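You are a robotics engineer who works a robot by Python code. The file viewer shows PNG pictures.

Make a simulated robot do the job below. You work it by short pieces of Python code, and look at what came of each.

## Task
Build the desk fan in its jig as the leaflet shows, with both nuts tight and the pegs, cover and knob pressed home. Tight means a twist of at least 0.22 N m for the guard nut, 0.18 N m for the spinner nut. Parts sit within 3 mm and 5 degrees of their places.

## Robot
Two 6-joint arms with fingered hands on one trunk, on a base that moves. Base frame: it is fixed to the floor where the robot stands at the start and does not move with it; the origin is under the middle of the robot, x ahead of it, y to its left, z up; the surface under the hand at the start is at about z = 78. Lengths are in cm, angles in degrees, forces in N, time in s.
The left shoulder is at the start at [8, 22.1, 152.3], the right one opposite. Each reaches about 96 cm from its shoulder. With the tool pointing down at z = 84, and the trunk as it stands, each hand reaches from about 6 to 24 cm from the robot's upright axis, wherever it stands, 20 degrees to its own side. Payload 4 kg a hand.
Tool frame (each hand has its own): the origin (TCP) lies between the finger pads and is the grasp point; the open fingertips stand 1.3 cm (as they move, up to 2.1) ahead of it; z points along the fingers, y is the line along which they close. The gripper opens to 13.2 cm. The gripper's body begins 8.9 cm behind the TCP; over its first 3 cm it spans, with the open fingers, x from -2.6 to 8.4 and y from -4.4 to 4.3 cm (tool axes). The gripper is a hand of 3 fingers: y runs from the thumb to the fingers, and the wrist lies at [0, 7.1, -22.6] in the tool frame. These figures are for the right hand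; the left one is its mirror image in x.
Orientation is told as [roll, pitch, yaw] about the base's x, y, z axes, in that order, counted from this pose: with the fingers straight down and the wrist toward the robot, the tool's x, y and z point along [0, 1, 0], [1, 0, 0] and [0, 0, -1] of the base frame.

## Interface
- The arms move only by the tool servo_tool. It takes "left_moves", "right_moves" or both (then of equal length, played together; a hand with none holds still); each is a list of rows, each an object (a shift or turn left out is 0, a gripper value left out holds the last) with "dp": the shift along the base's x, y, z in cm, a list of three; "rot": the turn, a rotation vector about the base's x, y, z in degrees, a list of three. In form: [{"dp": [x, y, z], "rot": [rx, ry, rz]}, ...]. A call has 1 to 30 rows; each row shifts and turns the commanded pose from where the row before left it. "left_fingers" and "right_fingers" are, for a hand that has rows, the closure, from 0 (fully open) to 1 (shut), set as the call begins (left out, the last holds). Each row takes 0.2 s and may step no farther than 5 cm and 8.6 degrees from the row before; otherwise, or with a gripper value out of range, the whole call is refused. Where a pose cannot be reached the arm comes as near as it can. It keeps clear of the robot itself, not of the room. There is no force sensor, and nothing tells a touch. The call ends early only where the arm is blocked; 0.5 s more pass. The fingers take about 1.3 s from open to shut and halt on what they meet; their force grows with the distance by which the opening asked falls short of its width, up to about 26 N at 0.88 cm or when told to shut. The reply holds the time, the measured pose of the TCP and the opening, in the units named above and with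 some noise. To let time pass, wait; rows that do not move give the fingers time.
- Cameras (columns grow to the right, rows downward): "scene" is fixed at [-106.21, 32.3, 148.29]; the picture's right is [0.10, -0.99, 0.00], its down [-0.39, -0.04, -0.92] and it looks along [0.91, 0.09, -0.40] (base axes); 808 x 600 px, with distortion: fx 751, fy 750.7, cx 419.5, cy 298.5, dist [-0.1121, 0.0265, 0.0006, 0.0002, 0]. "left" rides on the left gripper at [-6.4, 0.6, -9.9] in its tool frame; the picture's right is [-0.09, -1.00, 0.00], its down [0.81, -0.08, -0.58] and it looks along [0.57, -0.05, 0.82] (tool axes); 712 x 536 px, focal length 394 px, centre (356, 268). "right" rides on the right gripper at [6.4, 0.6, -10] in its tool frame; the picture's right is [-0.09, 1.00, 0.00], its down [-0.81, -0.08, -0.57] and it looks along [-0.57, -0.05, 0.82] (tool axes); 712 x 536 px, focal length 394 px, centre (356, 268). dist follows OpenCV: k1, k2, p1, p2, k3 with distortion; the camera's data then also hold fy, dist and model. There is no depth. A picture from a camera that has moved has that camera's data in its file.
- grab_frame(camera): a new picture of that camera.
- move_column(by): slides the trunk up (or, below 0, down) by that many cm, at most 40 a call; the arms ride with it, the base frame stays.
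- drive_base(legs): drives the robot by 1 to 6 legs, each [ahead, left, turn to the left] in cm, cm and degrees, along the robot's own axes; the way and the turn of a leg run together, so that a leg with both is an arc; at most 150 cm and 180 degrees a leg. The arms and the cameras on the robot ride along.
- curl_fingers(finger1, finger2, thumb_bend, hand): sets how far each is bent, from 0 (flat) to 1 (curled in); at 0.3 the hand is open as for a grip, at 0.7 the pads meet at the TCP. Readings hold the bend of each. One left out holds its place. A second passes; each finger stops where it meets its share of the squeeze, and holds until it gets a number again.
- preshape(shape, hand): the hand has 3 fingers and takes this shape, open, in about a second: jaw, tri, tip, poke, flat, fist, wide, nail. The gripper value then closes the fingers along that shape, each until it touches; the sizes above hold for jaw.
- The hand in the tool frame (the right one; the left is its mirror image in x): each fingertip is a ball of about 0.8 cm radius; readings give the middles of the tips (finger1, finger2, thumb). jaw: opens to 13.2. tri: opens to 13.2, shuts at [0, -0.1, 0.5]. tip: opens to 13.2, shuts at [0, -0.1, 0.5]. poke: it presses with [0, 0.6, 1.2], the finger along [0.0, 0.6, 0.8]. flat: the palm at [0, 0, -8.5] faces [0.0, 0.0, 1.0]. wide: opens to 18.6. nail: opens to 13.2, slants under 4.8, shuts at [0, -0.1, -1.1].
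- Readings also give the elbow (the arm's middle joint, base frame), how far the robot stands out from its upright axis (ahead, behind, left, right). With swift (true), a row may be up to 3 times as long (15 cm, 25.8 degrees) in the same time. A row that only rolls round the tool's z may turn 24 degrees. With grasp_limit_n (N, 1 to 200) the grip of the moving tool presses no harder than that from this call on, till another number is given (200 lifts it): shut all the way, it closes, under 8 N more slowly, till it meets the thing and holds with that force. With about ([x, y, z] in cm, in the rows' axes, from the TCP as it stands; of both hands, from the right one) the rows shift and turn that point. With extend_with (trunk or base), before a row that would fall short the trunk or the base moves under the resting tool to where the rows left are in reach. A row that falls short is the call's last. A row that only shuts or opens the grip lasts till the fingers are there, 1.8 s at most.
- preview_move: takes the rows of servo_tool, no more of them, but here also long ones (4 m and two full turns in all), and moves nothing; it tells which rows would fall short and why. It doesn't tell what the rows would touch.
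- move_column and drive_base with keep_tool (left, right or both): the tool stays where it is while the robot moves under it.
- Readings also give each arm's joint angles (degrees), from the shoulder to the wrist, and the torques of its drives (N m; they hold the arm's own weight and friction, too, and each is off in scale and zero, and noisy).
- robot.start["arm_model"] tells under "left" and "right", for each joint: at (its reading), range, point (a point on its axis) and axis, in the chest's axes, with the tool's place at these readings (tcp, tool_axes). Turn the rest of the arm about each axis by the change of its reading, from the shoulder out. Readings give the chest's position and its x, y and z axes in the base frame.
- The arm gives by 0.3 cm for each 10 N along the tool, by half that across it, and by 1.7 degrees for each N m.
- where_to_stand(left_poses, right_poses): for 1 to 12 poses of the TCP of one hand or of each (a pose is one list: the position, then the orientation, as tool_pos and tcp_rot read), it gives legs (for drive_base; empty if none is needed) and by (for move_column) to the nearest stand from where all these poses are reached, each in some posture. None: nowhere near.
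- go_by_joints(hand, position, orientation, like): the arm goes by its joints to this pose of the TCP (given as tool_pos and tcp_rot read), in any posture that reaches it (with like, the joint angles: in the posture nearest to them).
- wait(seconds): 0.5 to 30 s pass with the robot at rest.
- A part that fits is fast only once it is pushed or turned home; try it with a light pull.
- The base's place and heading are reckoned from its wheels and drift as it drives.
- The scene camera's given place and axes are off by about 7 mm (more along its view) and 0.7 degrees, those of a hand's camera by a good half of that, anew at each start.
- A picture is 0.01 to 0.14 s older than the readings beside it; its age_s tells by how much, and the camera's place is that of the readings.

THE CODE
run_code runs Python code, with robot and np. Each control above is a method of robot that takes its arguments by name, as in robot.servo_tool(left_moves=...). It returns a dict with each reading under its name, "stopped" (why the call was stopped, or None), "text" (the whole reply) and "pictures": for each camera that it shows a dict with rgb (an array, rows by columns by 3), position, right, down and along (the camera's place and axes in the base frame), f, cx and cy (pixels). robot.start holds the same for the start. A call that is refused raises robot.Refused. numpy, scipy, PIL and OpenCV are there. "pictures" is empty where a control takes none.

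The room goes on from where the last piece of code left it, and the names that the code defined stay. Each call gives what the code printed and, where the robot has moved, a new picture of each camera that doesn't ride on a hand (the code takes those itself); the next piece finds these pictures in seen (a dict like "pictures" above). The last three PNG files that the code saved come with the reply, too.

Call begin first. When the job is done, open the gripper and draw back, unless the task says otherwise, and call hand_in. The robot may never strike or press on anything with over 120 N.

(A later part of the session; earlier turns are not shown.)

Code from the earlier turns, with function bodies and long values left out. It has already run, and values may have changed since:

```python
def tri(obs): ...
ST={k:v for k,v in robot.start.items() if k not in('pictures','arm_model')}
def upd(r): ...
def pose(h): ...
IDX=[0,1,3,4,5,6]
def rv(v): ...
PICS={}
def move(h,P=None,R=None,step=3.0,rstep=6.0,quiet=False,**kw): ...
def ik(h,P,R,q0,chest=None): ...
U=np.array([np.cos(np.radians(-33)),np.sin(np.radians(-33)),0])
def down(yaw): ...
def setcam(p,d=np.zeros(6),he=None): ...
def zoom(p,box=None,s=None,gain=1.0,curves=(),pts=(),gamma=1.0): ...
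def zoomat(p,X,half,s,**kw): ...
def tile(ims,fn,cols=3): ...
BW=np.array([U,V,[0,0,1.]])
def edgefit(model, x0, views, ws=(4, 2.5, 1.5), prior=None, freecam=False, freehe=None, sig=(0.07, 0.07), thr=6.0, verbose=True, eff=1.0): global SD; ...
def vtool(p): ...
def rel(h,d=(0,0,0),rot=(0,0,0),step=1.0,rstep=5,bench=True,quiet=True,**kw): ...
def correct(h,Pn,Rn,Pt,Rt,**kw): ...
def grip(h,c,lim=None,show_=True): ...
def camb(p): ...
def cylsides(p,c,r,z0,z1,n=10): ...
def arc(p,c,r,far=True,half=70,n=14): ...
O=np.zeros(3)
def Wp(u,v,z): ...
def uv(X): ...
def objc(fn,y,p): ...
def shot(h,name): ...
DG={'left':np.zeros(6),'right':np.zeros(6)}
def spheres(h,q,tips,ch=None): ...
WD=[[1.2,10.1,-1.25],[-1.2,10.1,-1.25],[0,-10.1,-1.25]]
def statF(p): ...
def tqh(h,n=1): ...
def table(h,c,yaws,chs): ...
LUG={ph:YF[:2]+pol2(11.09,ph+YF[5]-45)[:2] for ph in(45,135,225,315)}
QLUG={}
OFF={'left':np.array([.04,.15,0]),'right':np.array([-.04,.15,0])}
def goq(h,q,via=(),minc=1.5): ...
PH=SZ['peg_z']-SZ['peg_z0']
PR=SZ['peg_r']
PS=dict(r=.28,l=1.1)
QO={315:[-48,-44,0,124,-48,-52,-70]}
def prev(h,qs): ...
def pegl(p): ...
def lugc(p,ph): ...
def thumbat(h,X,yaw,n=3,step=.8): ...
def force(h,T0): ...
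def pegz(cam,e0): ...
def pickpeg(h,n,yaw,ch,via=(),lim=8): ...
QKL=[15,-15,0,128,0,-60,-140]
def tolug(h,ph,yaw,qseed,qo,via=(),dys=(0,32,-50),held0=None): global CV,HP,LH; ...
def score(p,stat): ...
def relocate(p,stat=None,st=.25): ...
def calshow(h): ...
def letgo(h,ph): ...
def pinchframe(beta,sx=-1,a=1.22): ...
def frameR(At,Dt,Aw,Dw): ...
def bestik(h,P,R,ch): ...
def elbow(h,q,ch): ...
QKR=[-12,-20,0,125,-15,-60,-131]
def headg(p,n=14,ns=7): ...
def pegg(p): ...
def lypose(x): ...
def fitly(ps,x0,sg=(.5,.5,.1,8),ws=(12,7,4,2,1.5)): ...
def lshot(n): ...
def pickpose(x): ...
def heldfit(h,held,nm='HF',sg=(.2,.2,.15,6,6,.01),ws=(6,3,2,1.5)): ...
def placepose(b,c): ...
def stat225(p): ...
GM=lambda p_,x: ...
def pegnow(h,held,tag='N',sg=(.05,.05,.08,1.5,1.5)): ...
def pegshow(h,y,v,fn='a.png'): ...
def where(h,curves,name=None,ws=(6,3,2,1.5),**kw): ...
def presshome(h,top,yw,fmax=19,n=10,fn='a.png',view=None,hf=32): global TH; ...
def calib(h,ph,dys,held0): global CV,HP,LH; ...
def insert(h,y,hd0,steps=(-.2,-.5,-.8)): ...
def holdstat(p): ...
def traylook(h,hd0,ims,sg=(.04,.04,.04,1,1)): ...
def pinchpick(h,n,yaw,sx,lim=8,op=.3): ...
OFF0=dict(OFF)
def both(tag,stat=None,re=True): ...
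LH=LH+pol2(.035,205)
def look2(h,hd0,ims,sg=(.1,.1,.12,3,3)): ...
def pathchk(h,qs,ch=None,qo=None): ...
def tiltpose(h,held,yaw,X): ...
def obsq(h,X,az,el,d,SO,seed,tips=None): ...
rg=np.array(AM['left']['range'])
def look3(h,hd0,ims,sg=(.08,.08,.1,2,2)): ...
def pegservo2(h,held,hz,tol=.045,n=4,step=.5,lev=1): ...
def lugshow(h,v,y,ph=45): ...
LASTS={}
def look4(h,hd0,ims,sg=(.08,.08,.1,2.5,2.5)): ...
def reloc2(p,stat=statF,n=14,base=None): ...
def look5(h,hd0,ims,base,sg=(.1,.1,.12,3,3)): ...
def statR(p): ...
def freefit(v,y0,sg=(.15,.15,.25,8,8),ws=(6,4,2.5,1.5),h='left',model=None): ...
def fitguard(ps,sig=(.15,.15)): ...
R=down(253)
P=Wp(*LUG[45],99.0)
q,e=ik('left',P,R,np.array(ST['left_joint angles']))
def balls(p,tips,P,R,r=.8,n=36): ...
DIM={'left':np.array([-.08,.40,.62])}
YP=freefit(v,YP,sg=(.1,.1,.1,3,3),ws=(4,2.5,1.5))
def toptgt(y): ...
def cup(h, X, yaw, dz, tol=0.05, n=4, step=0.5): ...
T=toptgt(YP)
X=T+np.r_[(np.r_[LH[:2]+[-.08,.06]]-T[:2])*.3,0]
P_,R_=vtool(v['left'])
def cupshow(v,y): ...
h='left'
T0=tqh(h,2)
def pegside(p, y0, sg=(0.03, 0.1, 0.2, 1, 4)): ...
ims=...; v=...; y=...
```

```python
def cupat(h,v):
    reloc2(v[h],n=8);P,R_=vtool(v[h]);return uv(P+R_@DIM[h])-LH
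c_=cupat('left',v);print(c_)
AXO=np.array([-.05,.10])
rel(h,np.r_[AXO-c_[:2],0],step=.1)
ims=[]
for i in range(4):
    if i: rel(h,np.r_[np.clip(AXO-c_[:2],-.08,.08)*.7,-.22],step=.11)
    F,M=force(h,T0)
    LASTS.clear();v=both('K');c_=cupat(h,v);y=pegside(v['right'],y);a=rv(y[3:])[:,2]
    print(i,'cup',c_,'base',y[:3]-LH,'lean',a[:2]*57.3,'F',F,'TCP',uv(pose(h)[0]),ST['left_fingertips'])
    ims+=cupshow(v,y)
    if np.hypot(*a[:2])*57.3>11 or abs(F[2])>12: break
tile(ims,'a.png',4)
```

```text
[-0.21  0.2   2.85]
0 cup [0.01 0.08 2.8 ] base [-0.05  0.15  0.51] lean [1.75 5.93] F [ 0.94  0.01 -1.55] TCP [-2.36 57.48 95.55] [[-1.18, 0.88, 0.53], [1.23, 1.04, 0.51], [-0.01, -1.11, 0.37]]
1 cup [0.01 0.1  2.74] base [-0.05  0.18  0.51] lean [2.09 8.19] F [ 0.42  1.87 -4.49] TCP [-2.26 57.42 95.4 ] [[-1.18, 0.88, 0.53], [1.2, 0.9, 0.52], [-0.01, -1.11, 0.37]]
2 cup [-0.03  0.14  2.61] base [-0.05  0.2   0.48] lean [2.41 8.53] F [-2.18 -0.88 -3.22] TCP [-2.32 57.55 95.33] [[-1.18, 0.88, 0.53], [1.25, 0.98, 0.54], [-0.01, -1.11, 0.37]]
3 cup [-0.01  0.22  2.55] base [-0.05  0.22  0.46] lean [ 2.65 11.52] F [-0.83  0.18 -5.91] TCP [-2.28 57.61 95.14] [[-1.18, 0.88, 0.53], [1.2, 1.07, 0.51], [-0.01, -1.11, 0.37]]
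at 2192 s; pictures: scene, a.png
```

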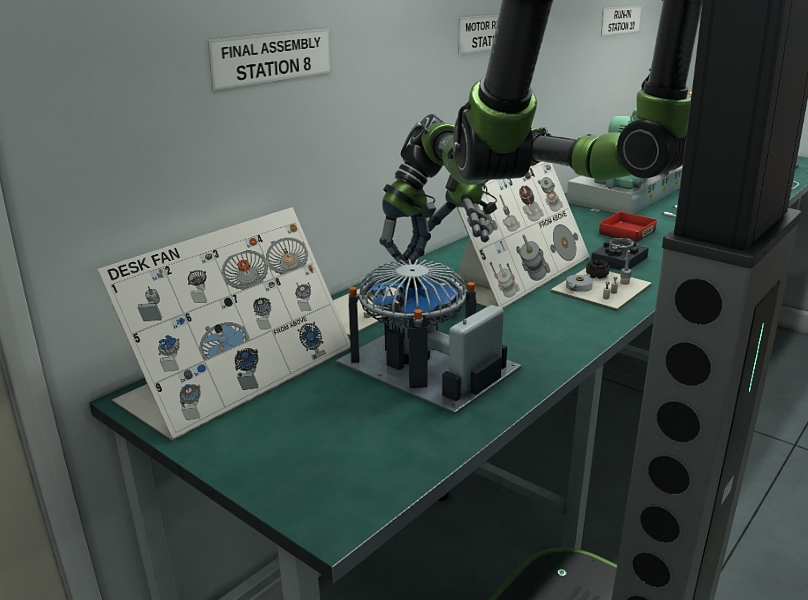

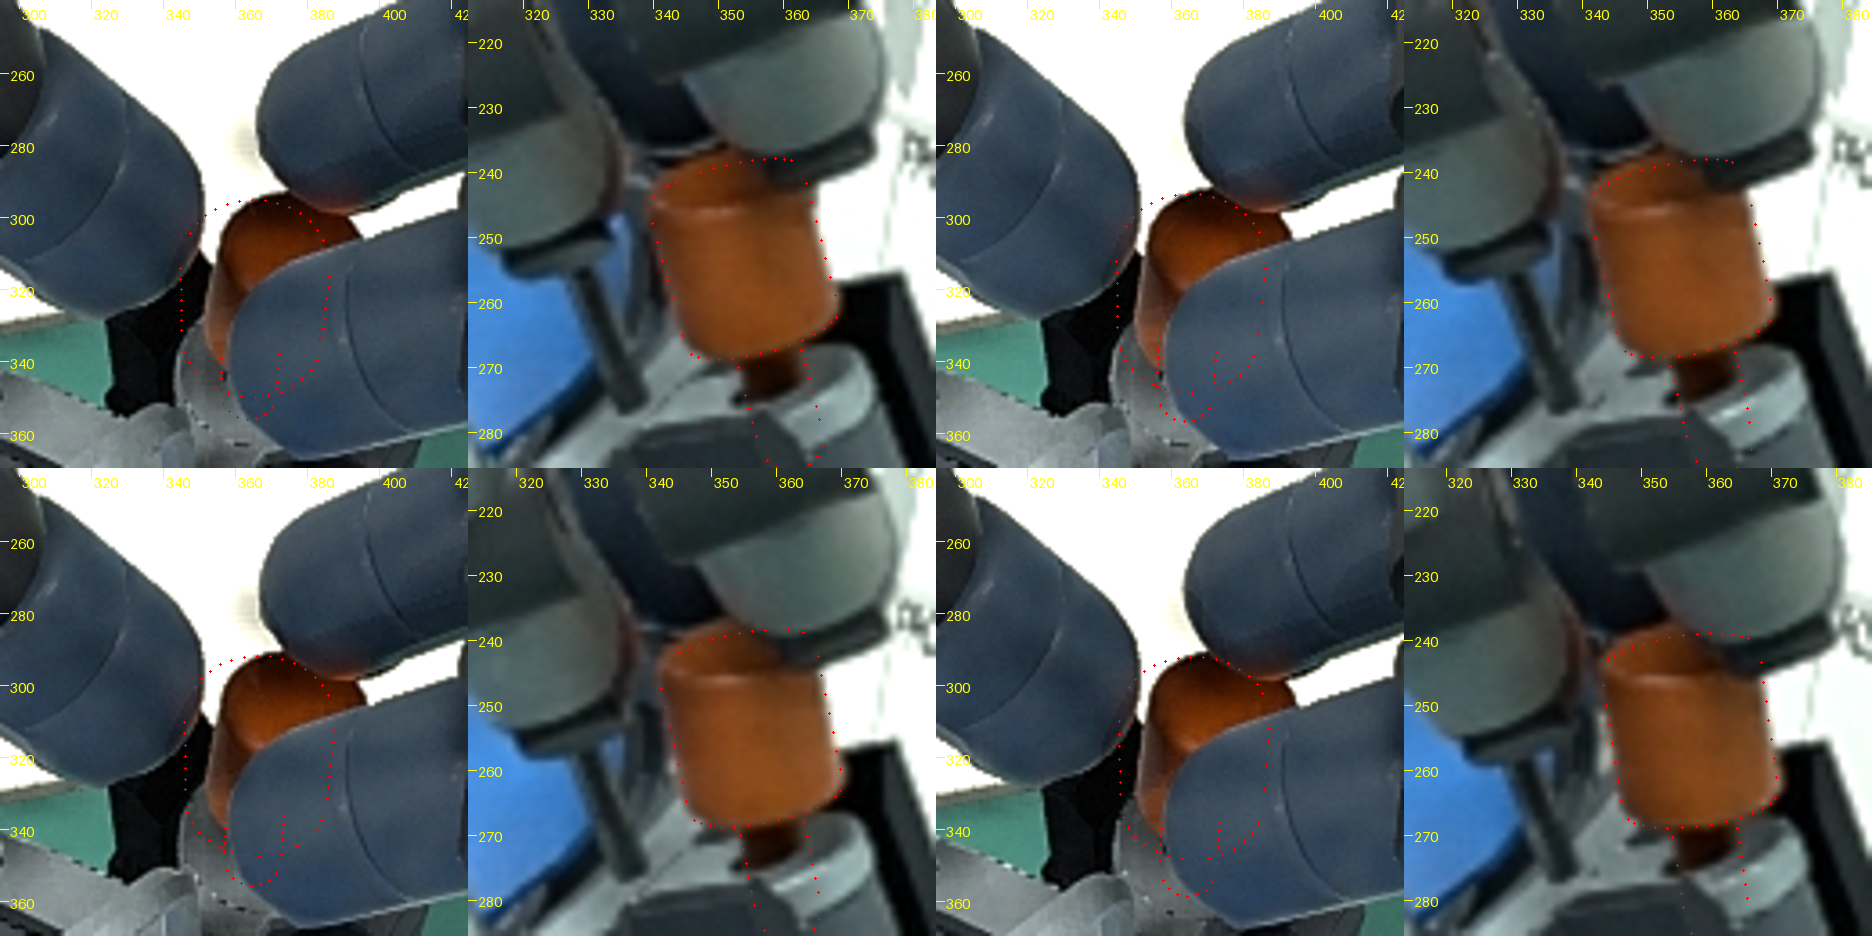

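```python
rel('left',(-.1,-.15,.25),step=.1);rel('left',(0,0,.8),step=.25);rel('left',(0,0,1.8),step=.6)
grip('left',1-4.5/13.2,200)
LASTS.clear();v=both('F');reloc2(v['left'])
y=freefit(v,np.r_[LH+[0,.15,.55],-5,3,0])
def freeshow(v,y): tile([zoomat(v[c_],Wp(*LH)+[0,0,.8],hf,350/hf,gain=1.5,curves=[np.concatenate(objc(pegg,y,v[c_])+objc(lambda p_:lugc(p_,45),np.r_[LH,0,0,0],v[c_]))]) for c_,hf in(('right',36),('left',55))],'a.png',2)
freeshow(v,y)
```

```text
grip 0.6590909090909091 open 4.5 [0.57, 0.56, 0.56] [[-1.21, 3.01, 0.48], [1.15, 3.09, 0.55], [0.06, -3.26, 0.41]]
n [66, 60] med [0.19 0.28] held [0.09 0.59 4.84] axis [  1.86   2.16 -57.23] stem [0.29 1.36]
tip [-0.03 -0.02 -0.74] base [ 0.02 -0.    0.61] lean [2.44 0.96]
at 2198 s; pictures: scene, a.png
```

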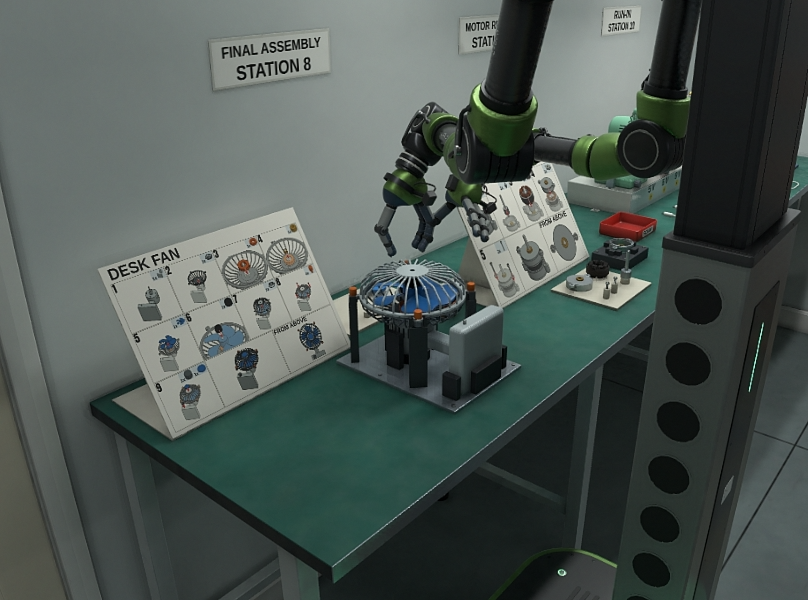

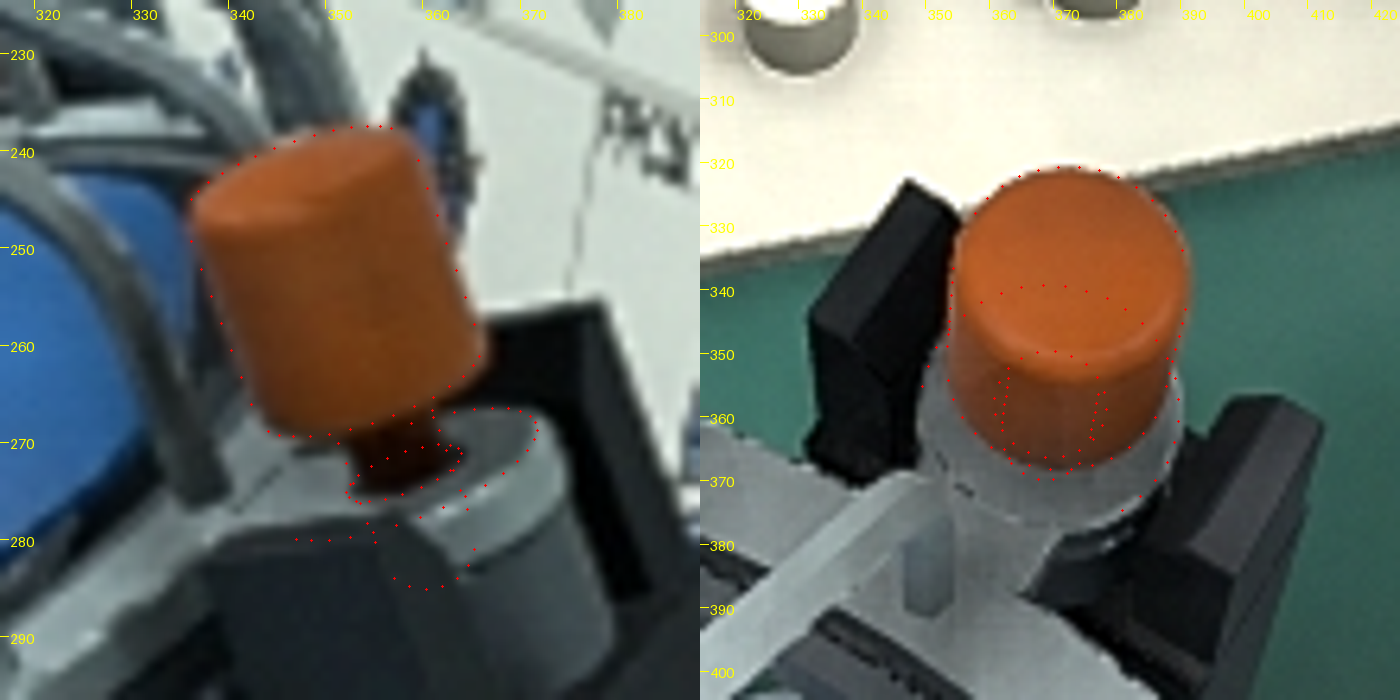

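```python
top=toptgt(y)-[0.04,0.02,0];print(top-LH)
presshome('left',top,245)
```

```text
[0.04 0.   1.98]
gap 3.4 [-42.  22.   0.  63. -38. -96. -74.] 0.0
 err [0.11 0.26 1.46] [ 0.12 -0.14 -0.35]
 err [-0.04  0.03 -0.03] [ 0.25 -0.27 -0.23]
 err [-0.04  0.03  0.82] [ 0.24 -0.26 -0.25]
 err [-0.11 -0.08  0.07] [-0.08  0.16  0.22]
0 tip [ 0.08 -0.3   1.  ] F [ 0.47  0.43 -3.23]
1 tip [-0.09 -0.36  0.96] F [ 3.1   2.89 -7.9 ]
2 tip [ 0.13 -0.32  0.74] F [ 0.51  0.67 -5.74]
3 tip [ 0.12 -0.44  0.47] F [ 0.6   0.86 -6.55]
4 tip [-0.14 -0.31  0.16] F [ 2.1   1.38 -8.85]
5 tip [-0.1  -0.39  0.11] F [  3.55   2.55 -11.8 ]
6 tip [-0.06 -0.31  0.3 ] F [  3.64   2.74 -17.12]
7 tip [-0.05 -0.35  0.32] F [  5.63   6.24 -23.65]
at 2222 s; pictures: scene, a.png
```

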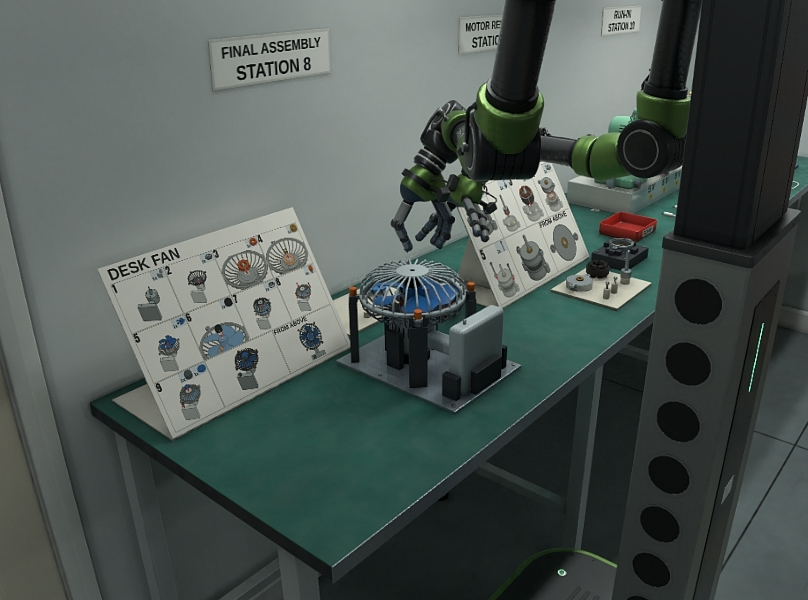

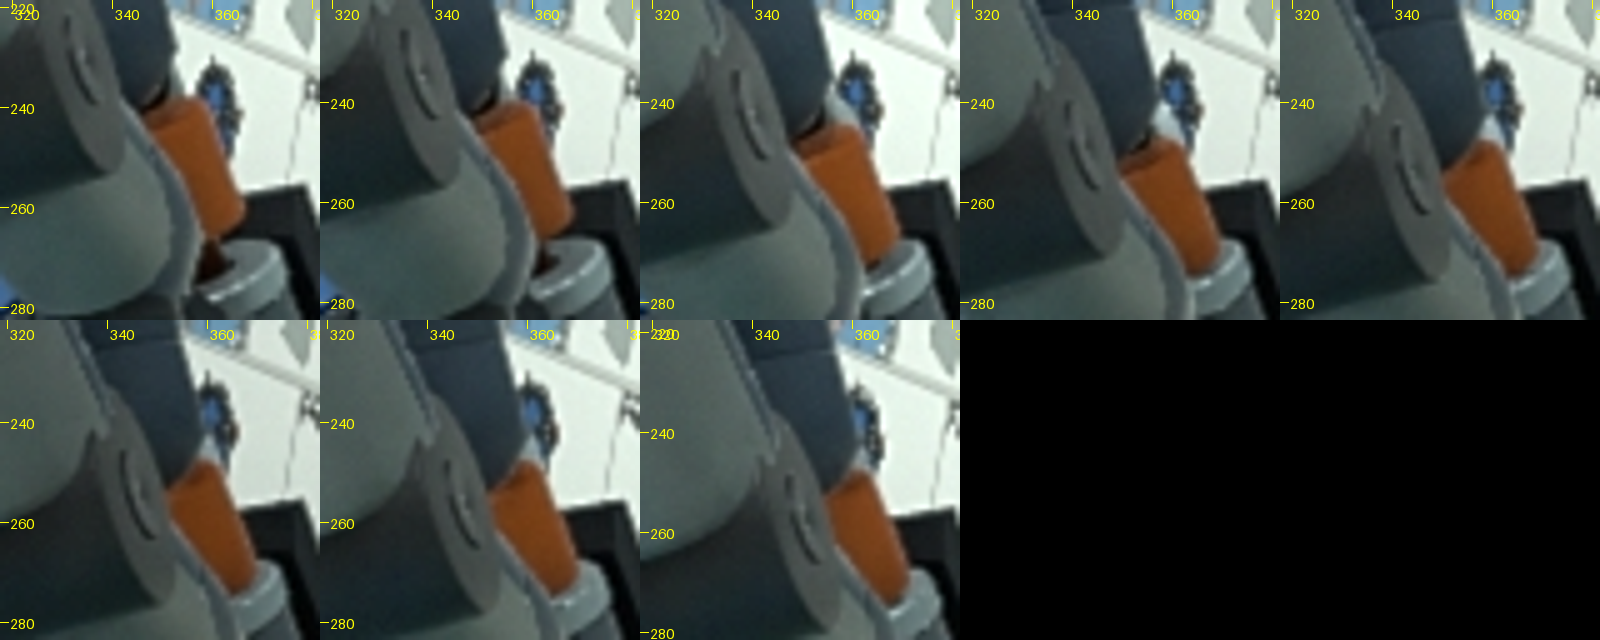

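```python
rel('left',(-2.0,1.0,2.5),step=1)
LASTS.clear();v=both('F');reloc2(v['left'])
y=freefit(v,np.r_[LH+[0,0,.08],0,0,0],sg=(.1,.1,.15,3,3));freeshow(v,y)
```

```text
n [65, 60] med [0.18 0.52] held [ 0.05 -0.94  8.08] axis [  1.78  -0.22 -57.27] stem [0.29 1.36]
tip [-0.07 -0.09 -1.3 ] base [-0.04 -0.04  0.06] lean [0.93 2.03]
at 2225 s; pictures: scene, a.png
```

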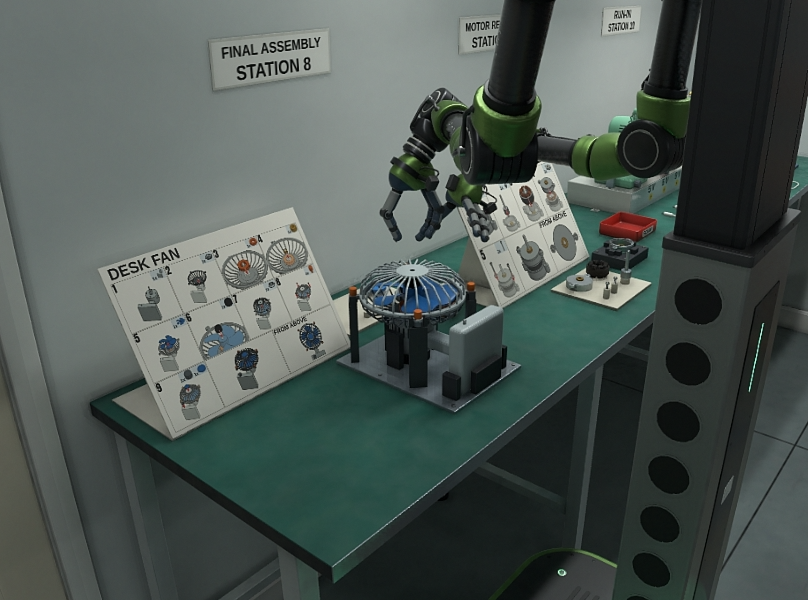

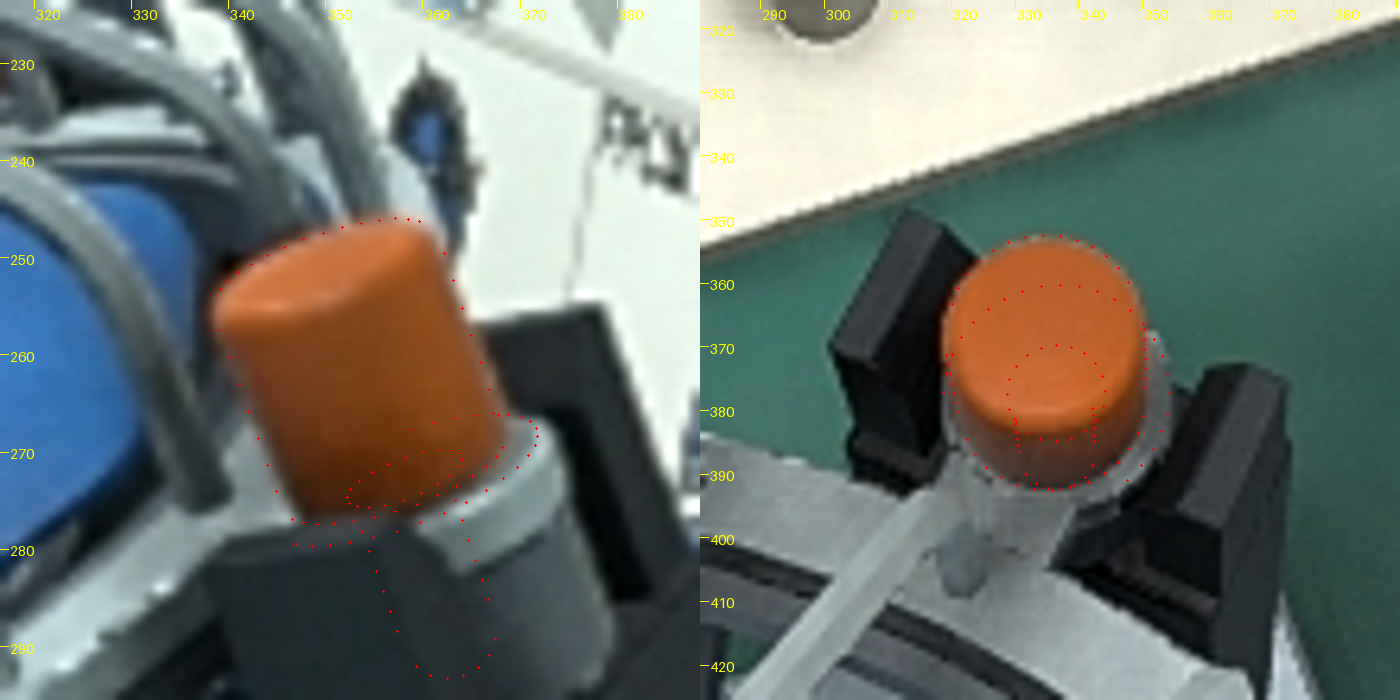

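```python
OFF.update({k:v_.copy() for k,v_ in OFF0.items()})
rel('left',(0,0,4),step=2)
qmid,e=ik('left',Wp(-9,52,109),down(235),QLUG[45])
pathchk('left',[ST['left_joint angles'],qmid,QKL])
if prev('left',[ST['left_joint angles'],qmid,QKL]): goq('left',QKL,via=[qmid])
upd(robot.preshape(shape='wide',hand='left'))
PIN=np.array([-13.5,34.7,92.7])
for h in('left','right'):
    print(h);table(h,[*PIN[:2],94.5],range(0,360,15),[157.6,150])
SO=spheres('right',QKR,WD)
for az,el,d in((180,25,22),(200,25,22),(160,25,22),(220,30,22)):
    obsq('left',PIN,az,el,d,SO,[8,-30,0,118,-10,-38,-127])
```

```text
left ['gap 5.9 obst 7.0', 'gap 13.2 obst 9.5']
7 every row is in reach
left path gap 5.9 obst 7.0
left
left 157.6 30:0/8.3 45:7/8.5 60:16/8.6 75:26/8.8 90:33/8.9 105:31/9.1 120:30/9.2 135:14/9.3 165:25/9.4 180:31/9.3 195:32/9.3 210:32/9.2 225:22/9.1 240:12/8.9 255:4/8.8
left 150 60:7/8.6 75:17/8.8 90:20/8.9 105:18/9.1 120:17/9.2 135:11/9.3 165:17/9.4 180:18/9.3 195:19/9.3 210:21/9.2 225:12/9.1 240:3/8.9
right
right 157.6 120:1/9.2 135:9/9.3 150:18/9.3 165:27/9.4 180:37/9.3 195:41/9.3 210:32/9.2 225:11/9.1 255:18/8.8 270:38/8.6 285:44/8.5 300:34/8.3 315:24/8.2 330:15/8.2 345:7/8.2
right 150 150:8/9.3 165:18/9.4 180:27/9.3 195:33/9.3 210:26/9.2 225:8/9.1 255:14/8.8 270:32/8.6 285:33/8.5 300:24/8.3 315:15/8.2 330:5/8.2
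[  16.  -19.    0.  109.   17.  -86. -162.] az -180 el 25 d 22.0 off 1 gap 24.8 obst 6.3
[  24.  -29.    0.  115.   17.  -81. -151.] az -160 el 25 d 22.0 off 0 gap 23.5 obst 10.0
[   5.   -6.    0.   95.   11.  -97. -164.] az 160 el 25 d 22.0 off 3 gap 23.5 obst 3.8
[  10.  -32.    0.  117.   -0.  -90. -113.] az -141 el 30 d 21.7 off 14 gap 20.2 obst 10.3
at 2231 s; pictures: scene
```

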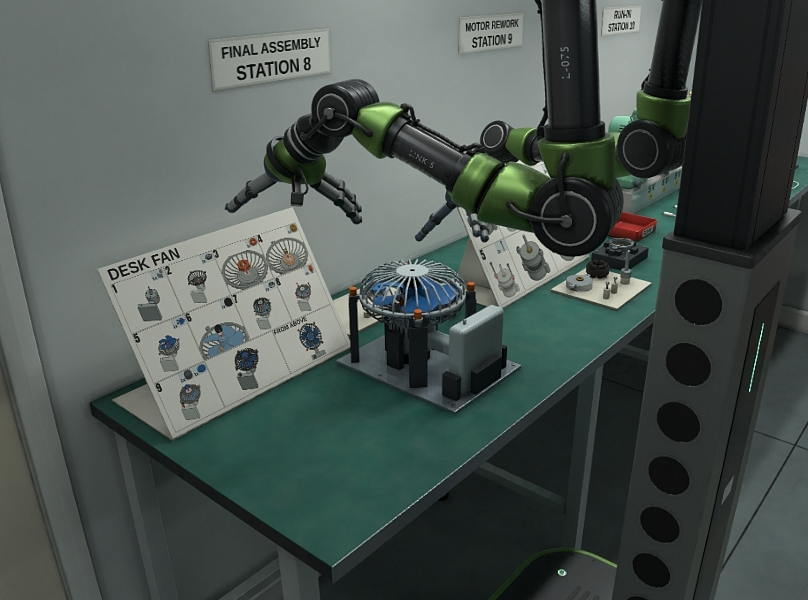

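```python
pL=shot('left','leaf9')
QO['pin']=np.array([16,-19,0,109,17,-86,-162.])
pathchk('left',[ST['left_joint angles'],QO['pin']])
if prev('left',[ST['left_joint angles'],QO['pin']]): goq('left',QO['pin'])
upd(robot.preshape(shape='jaw',hand='right'));grip('right',1-5/13.2,200)
qp,e=ik('right',Wp(*PIN[:2],99),down(170),[-40,-10,0,100,-20,-70,-120]);print(qp,e)
qp2,e=ik('right',Wp(-6,38,106),down(160),qp);print(qp2,e)
pathchk('right',[ST['right_joint angles'],QKR,qp2,qp]);prev('right',[ST['right_joint angles'],QKR,qp2,qp])
pl=shot('left','pinL')
tile([zoom(pL,(0,0,712,536),1.3,gain=1.3),zoom(pl,(0,0,712,536),1.3,gain=1.3)],'a.png',2)
```

```text
left ['gap 27.5 obst 6.4']
5 every row is in reach
left path gap 27.5 obst 6.4
grip 0.6212121212121212 open 4.91 [0.55, 0.55, 0.55] [[1.2, 3.29, 0.47], [-1.13, 3.19, 0.46], [0.06, -3.41, 0.4]]
[ -67.86   -5.35    0.    104.27  -39.02  -89.64 -104.58] 4.009748820068154e-14
[ -57.19   -9.88    0.    120.46  -39.42  -98.26 -112.47] 1.1537688726416838e-13
right ['gap 29.1 obst 5.2', 'gap 10.8 obst 7.4', 'gap 2.8 obst 3.7']
9 every row is in reach
at 2237 s; pictures: scene, a.png
```

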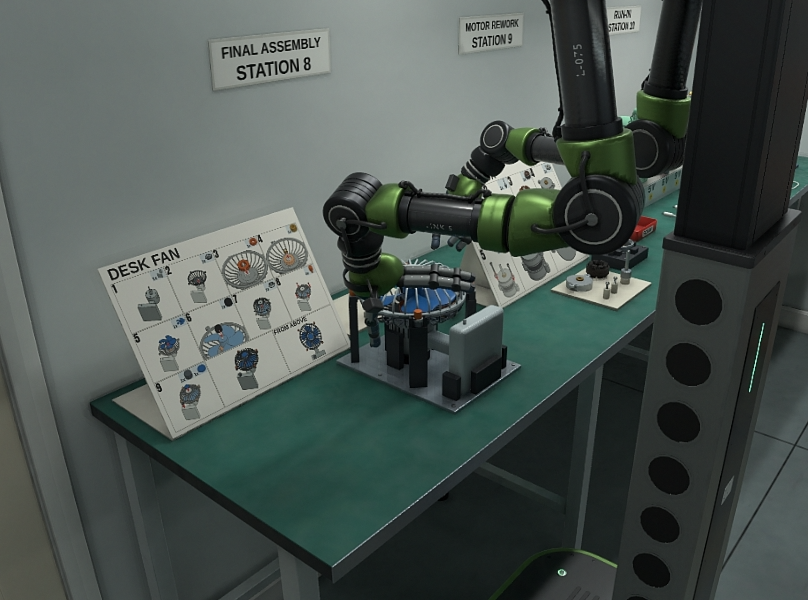

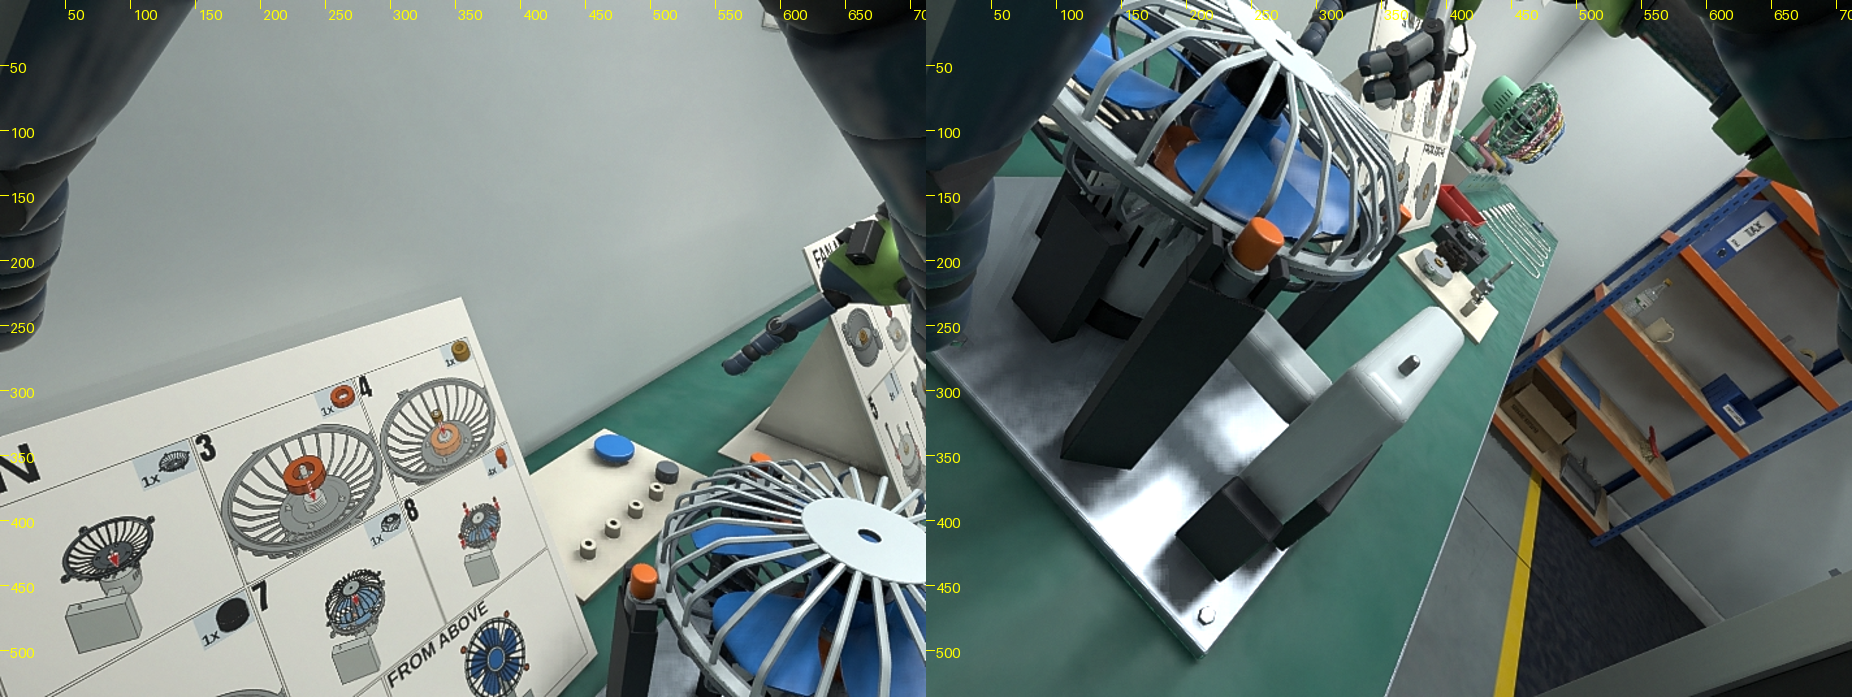

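```python
tipsK=[[1.2,1.7,.5],[-1.2,1.7,.5],[0,-2,.4]]
qlow,e=ik('right',Wp(*PIN[:2],93.5),down(170),qp)
SR=np.vstack([spheres('right',q_,ST['right_fingertips']) for q_ in(qlow,qp)])
cand=[obsq('left',PIN+[0,0,.5],az,el,d,SR,QO['pin']) for az,el,d in((180,15,24),(190,15,24),(200,15,24),(185,10,25))]
for q_ in cand: prev('left',[ST['left_joint angles'],q_])
```

```text
[  26.  -11.    0.   95.   23.  -97. -166.] az 180 el 15 d 24.0 off 0 gap 4.4 obst 8.9
[  32.  -17.    0.  100.   24.  -94. -162.] az -170 el 15 d 24.0 off 0 gap 4.1 obst 9.4
[  37.  -24.    0.  106.   21.  -89. -159.] az -160 el 15 d 24.0 off 4 gap 4.0 obst 9.0
[  33.   -9.    0.   87.   24. -100. -164.] az -175 el 10 d 25.0 off 0 gap 5.8 obst 7.7
2 every row is in reach
2 every row is in reach
3 every row is in reach
3 every row is in reach
at 2237 s; pictures: scene
```

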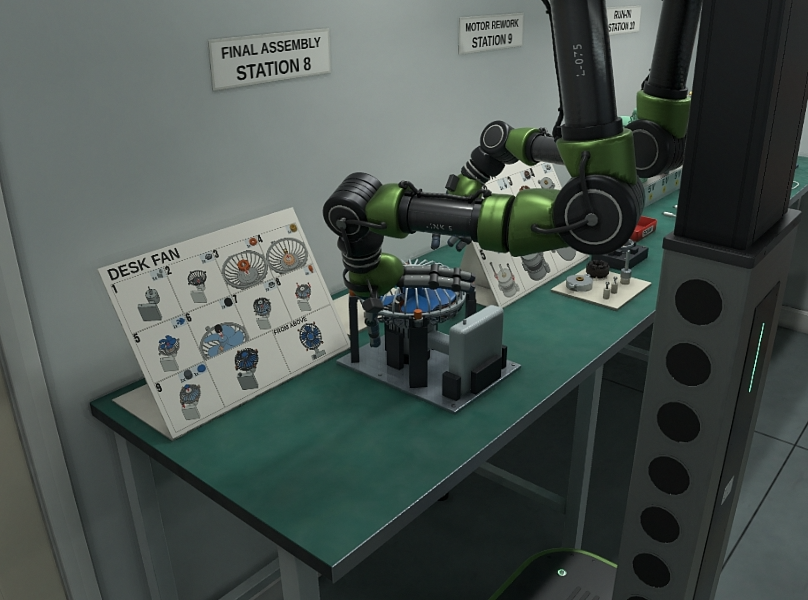

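```python
QO['pin']=cand[3].round()
goq('left',QO['pin']);goq('right',qp,via=[QKR,qp2])
LASTS.clear();DG['left']=np.zeros(6);DG['right']=np.zeros(6)
V={}
for c_ in('left','right'):
    p=shot(c_,'pin'+c_);p['d']=DG[c_].copy();setcam(p,p['d']);relocate(p,statF);relocate(p,statF,st=.15);V[c_]=p
pl=PICS['pinL'];pl['d']=np.zeros(6);setcam(pl,pl['d']);d0=DG['left'].copy();relocate(pl,statF);relocate(pl,statF,st=.15);DG['left']=d0
tile([zoom(V[c_],(0,0,712,536),1.3,gain=1.3,curves=[np.concatenate(statF(V[c_]))]) for c_ in V],'a.png',2)
tile([zoomat(p,Wp(*PIN),30,10,gain=1.2) for p in(pl,V['left'],V['right'])],'b.png',3)
```

```text
left path gap 30.3 obst 6.5
right path gap 7.1 obst 3.7
Traceback (most recent call last):
  File "code34", line 13, in <lambda>
    edgefit(lambda x,p:curvefn(p),[],[p],ws=ws,freecam=True,sig=sig,**kw);P,R=vtool(p)
                       ~~~~~~~^^^
  File "code200", line 2, in statF
    def statF(p): return jigmod(JX,p,'bP')+objc(fgl,YF,p)
                                           ~~~~^^^^^^^^^^
  File "code57", line 10, in objc
    for c in fn(dict(position=Wp(*cl))):
                              ~~^^^^^
  File "code56", line 3, in Wp
    def Wp(u,v,z): return u*U+v*V+np.array([0,0,z])+O
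                              ~^~
TypeError: unsupported operand type(s) for *: 'float' and 'dict'
at 2244 s; pictures: scene
```

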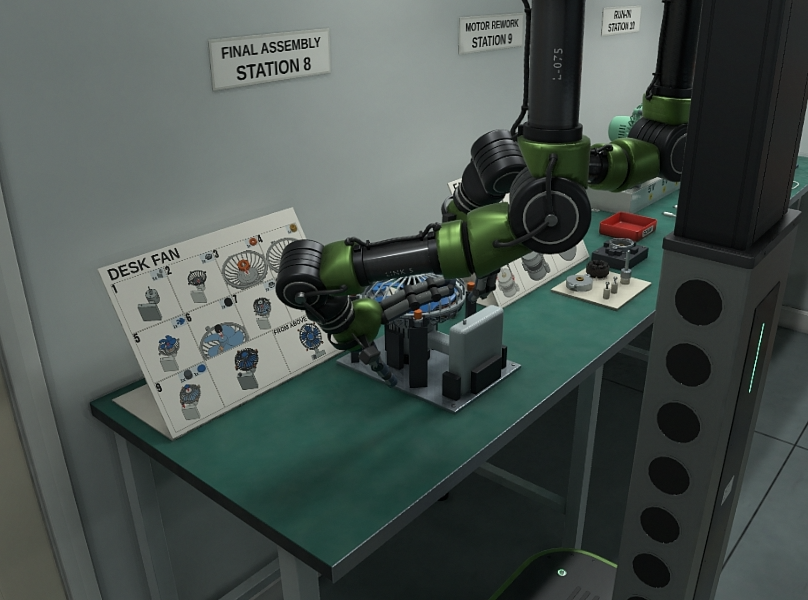

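```python
V=BW[1].copy();print(U,V,BW,uv(Wp(1,2,3)))
VV={}
for c_ in('left','right'):
    p=shot(c_,'pin'+c_);p['d']=np.zeros(6);setcam(p,p['d']);relocate(p,statF);relocate(p,statF,st=.15);VV[c_]=p
pl=PICS['pinL'];pl['d']=np.zeros(6);setcam(pl,pl['d']);d0=DG['left'].copy();relocate(pl,statF);relocate(pl,statF,st=.15);DG['left']=d0
tile([zoom(VV[c_],(0,0,712,536),1.3,gain=1.3,curves=[np.concatenate(statF(VV[c_]))]) for c_ in VV],'a.png',2)
tile([zoomat(p,Wp(*PIN),30,10,gain=1.2) for p in(pl,VV['left'],VV['right'])],'b.png',3)
```

```text
[ 0.83 -0.56  0.  ] [0.56 0.83 0.  ] [[ 0.83 -0.56  0.  ]
 [ 0.56  0.83  0.  ]
 [ 0.    0.    1.  ]] [1. 2. 3.]
left d [-0.27  0.25 -0.04  0.04  0.   -0.11] [247, 202, 252, 177, 244, 247, 202, 252, 177, 244]
left d [-0.27  0.25 -0.04  0.04 -0.01 -0.11] [251, 245, 251, 251, 248, 247, 246, 253, 245, 246]
right d [-0.36 -0.05 -0.21 -0.02 -0.11 -0.12] [62, 39, 110, 38, 59, 62, 39, 110, 38, 59]
right d [-0.36 -0.05 -0.21 -0.03 -0.11 -0.11] [109, 109, 109, 109, 110, 62, 32, 56, 46, 46]
left d [-0.07  0.12 -0.   -0.03 -0.05 -0.06] [263, 176, 262, 262, 261, 263, 176, 262, 262, 261]
left d [-0.07  0.12 -0.   -0.03 -0.06 -0.06] [261, 261, 262, 261, 262, 263, 261, 263, 261, 261]
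at 2245 s; pictures: scene, a.png, b.png
```

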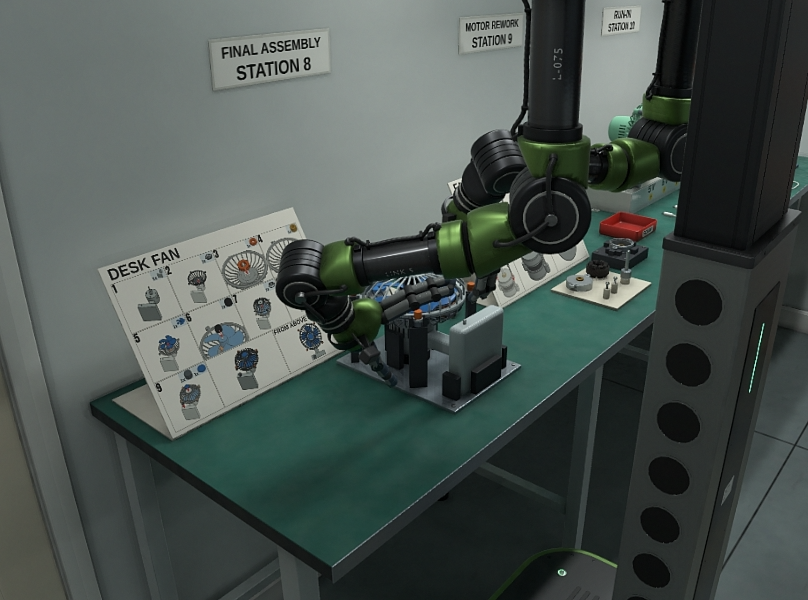

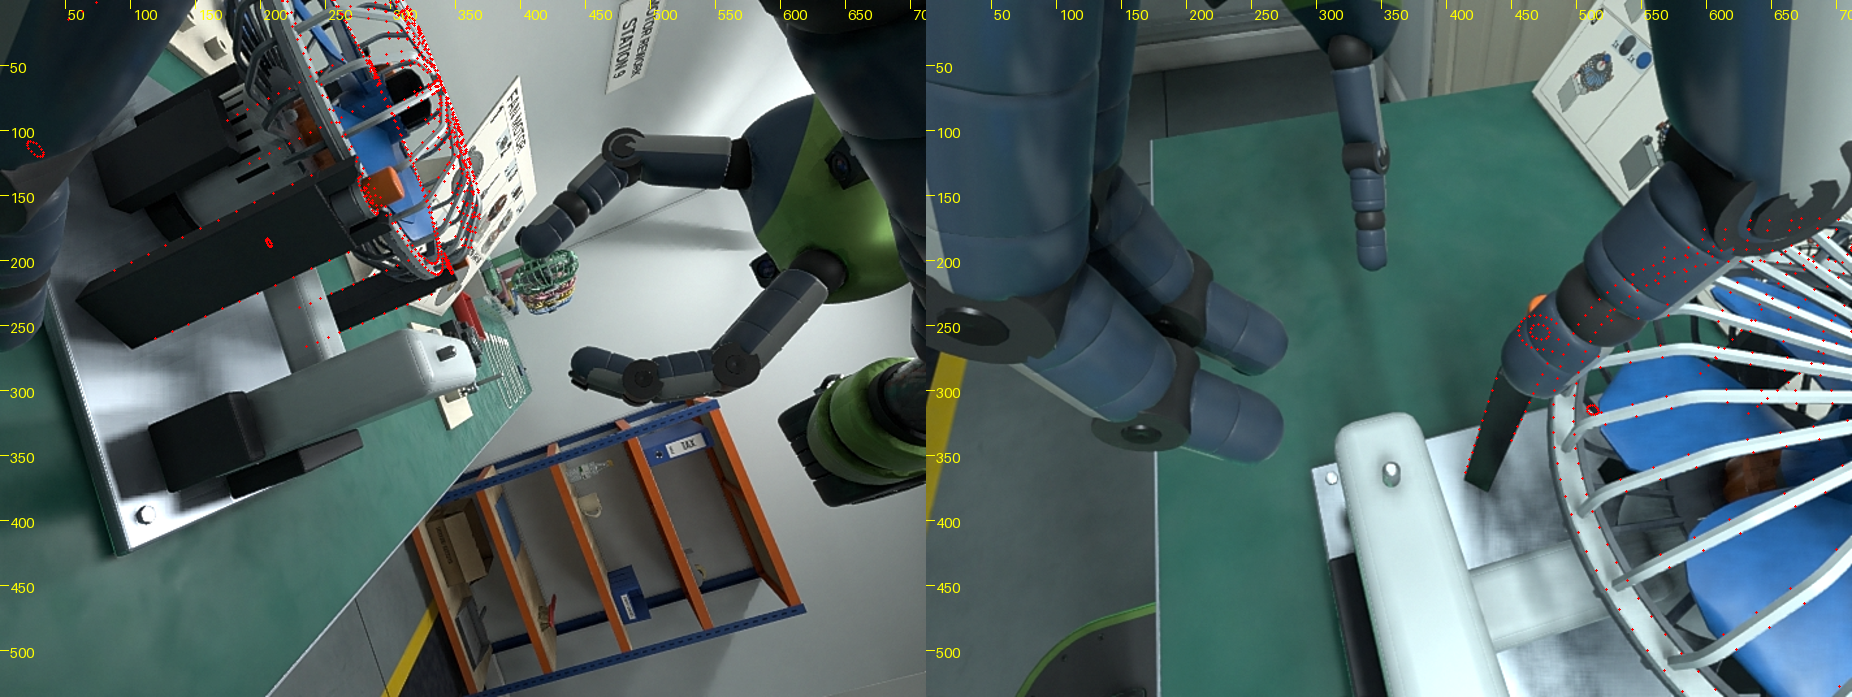

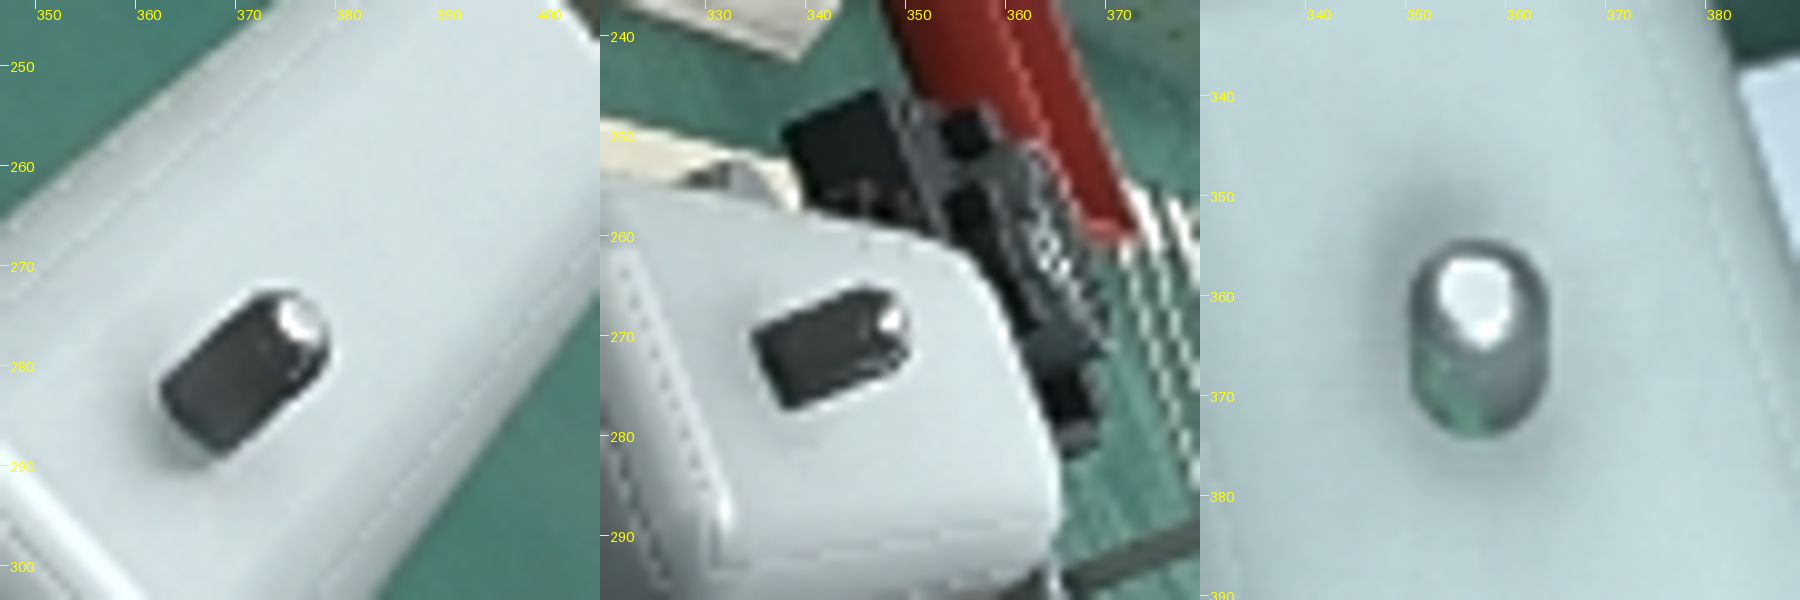

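```python
def boxsil(p,b,zlow=86.5):
    uc,vc,ha,hb,zt,rho,yw=b;cam=camb(p);c_,s_=np.cos(np.radians(yw)),np.sin(np.radians(yw));ex=np.array([c_,s_,0]);ey=np.array([-s_,c_,0]);ez=np.array([0,0,1.]);C0=np.array([uc,vc,0]);a_=ha-rho;b_=hb-rho;z_=zt-rho;out=[]
    E_=[]
    for s in(1,-1):
        E_.append((C0+s*b_*ey+z_*ez-a_*ex,C0+s*b_*ey+z_*ez+a_*ex,s*ey,ez,30))
        E_.append((C0+s*a_*ex+z_*ez-b_*ey,C0+s*a_*ex+z_*ez+b_*ey,s*ex,ez,10))
        for t in(1,-1): E_.append((C0+s*a_*ex+t*b_*ey+zlow*ez,C0+s*a_*ex+t*b_*ey+z_*ez,s*ex,t*ey,14))
    c0=camb(p) if 'cam0' not in p else p['cam0']
    for A_,B_,n1,n2,n in E_:
        d=(B_-A_)/np.linalg.norm(B_-A_)
        def nrm(cam,sg):
            w=cam-A_;w=w-d*(w@d);D=np.linalg.norm(w);w/=D;t=np.cross(d,w);return w*rho/D+sg*t*np.sqrt(1-rho*rho/D/D)
        for sg in(1,-1):
            m=nrm(c0,sg)
            if m@n1>0.02 and m@n2>0.02: out.append((np.linspace(A_,B_,n)+rho*nrm(cam,sg))@BW+O)
    return out
def pinc(p,x):
    u_,v_,z0,z1,r=x;cz=camb(p)[2]
    return cylsides(p,[u_,v_],r,z0+.1,z1-.3,6)+[arc(p,[u_,v_,z0],r,False,70,10),arc(p,[u_,v_,z1],r-.12,True,70,8)]
ps=[pl,VV['left'],VV['right']]
t_=tri([(pl,(376,275.5)),(VV['left'],(349,268.3)),(VV['right'],(357,360))]) if False else None
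```

```text
at 2245 s; pictures: none, as the robot has not moved
```

```python
X_,r_=tri([(pl,376,275.5),(VV['left'],349.3,268.3),(VV['right'],357,360)]);X_=uv(X_);print(X_,r_)
x0=np.r_[X_[:2],X_[2]-.92,X_[2],.29]
for p in ps: p['cam0']=camb(p)
PX=edgefit(lambda x,p:pinc(p,x),x0,ps,ws=(3,2,1.5),prior=lambda x:(x-x0)/(.2,.2,.2,.2,.05));print(PX)
best=None
for uc,ha,hb in((-9.7,6.3,1.6),(-9.7,6.0,1.5),(-9.7,6.6,1.75)):
    b0=np.array([uc,PX[1],ha,hb,PX[2],.6,0])
    b=edgefit(lambda b,p:boxsil(p,b),b0,ps,ws=(9,6,4,2.5,1.5),prior=lambda b:(b-b0)/(.3,.1,.5,.3,.05,.2,1)) if False else None
b0=np.array([-9.7,PX[1],6.3,1.6,PX[2],.6,0])
tile([zoomat(p,Wp(*PX[:3])+[0,0,-1],hf,450/hf,gain=1.2,curves=[np.concatenate(boxsil(p,b0)+pinc(p,PX))]) for p,hf in zip(ps,(90,90,130))][::2],'a.png',2)
```

```text
[-13.6   34.62  92.65] [array([0.5, 0.2]), array([-0.3, -0.1]), array([ 0.3, -0.1])]
n [30, 30, 30] med [0.12 0.26 0.14]
[-13.59  34.61  91.79  92.59   0.3 ]
at 2245 s; pictures: a.png
```

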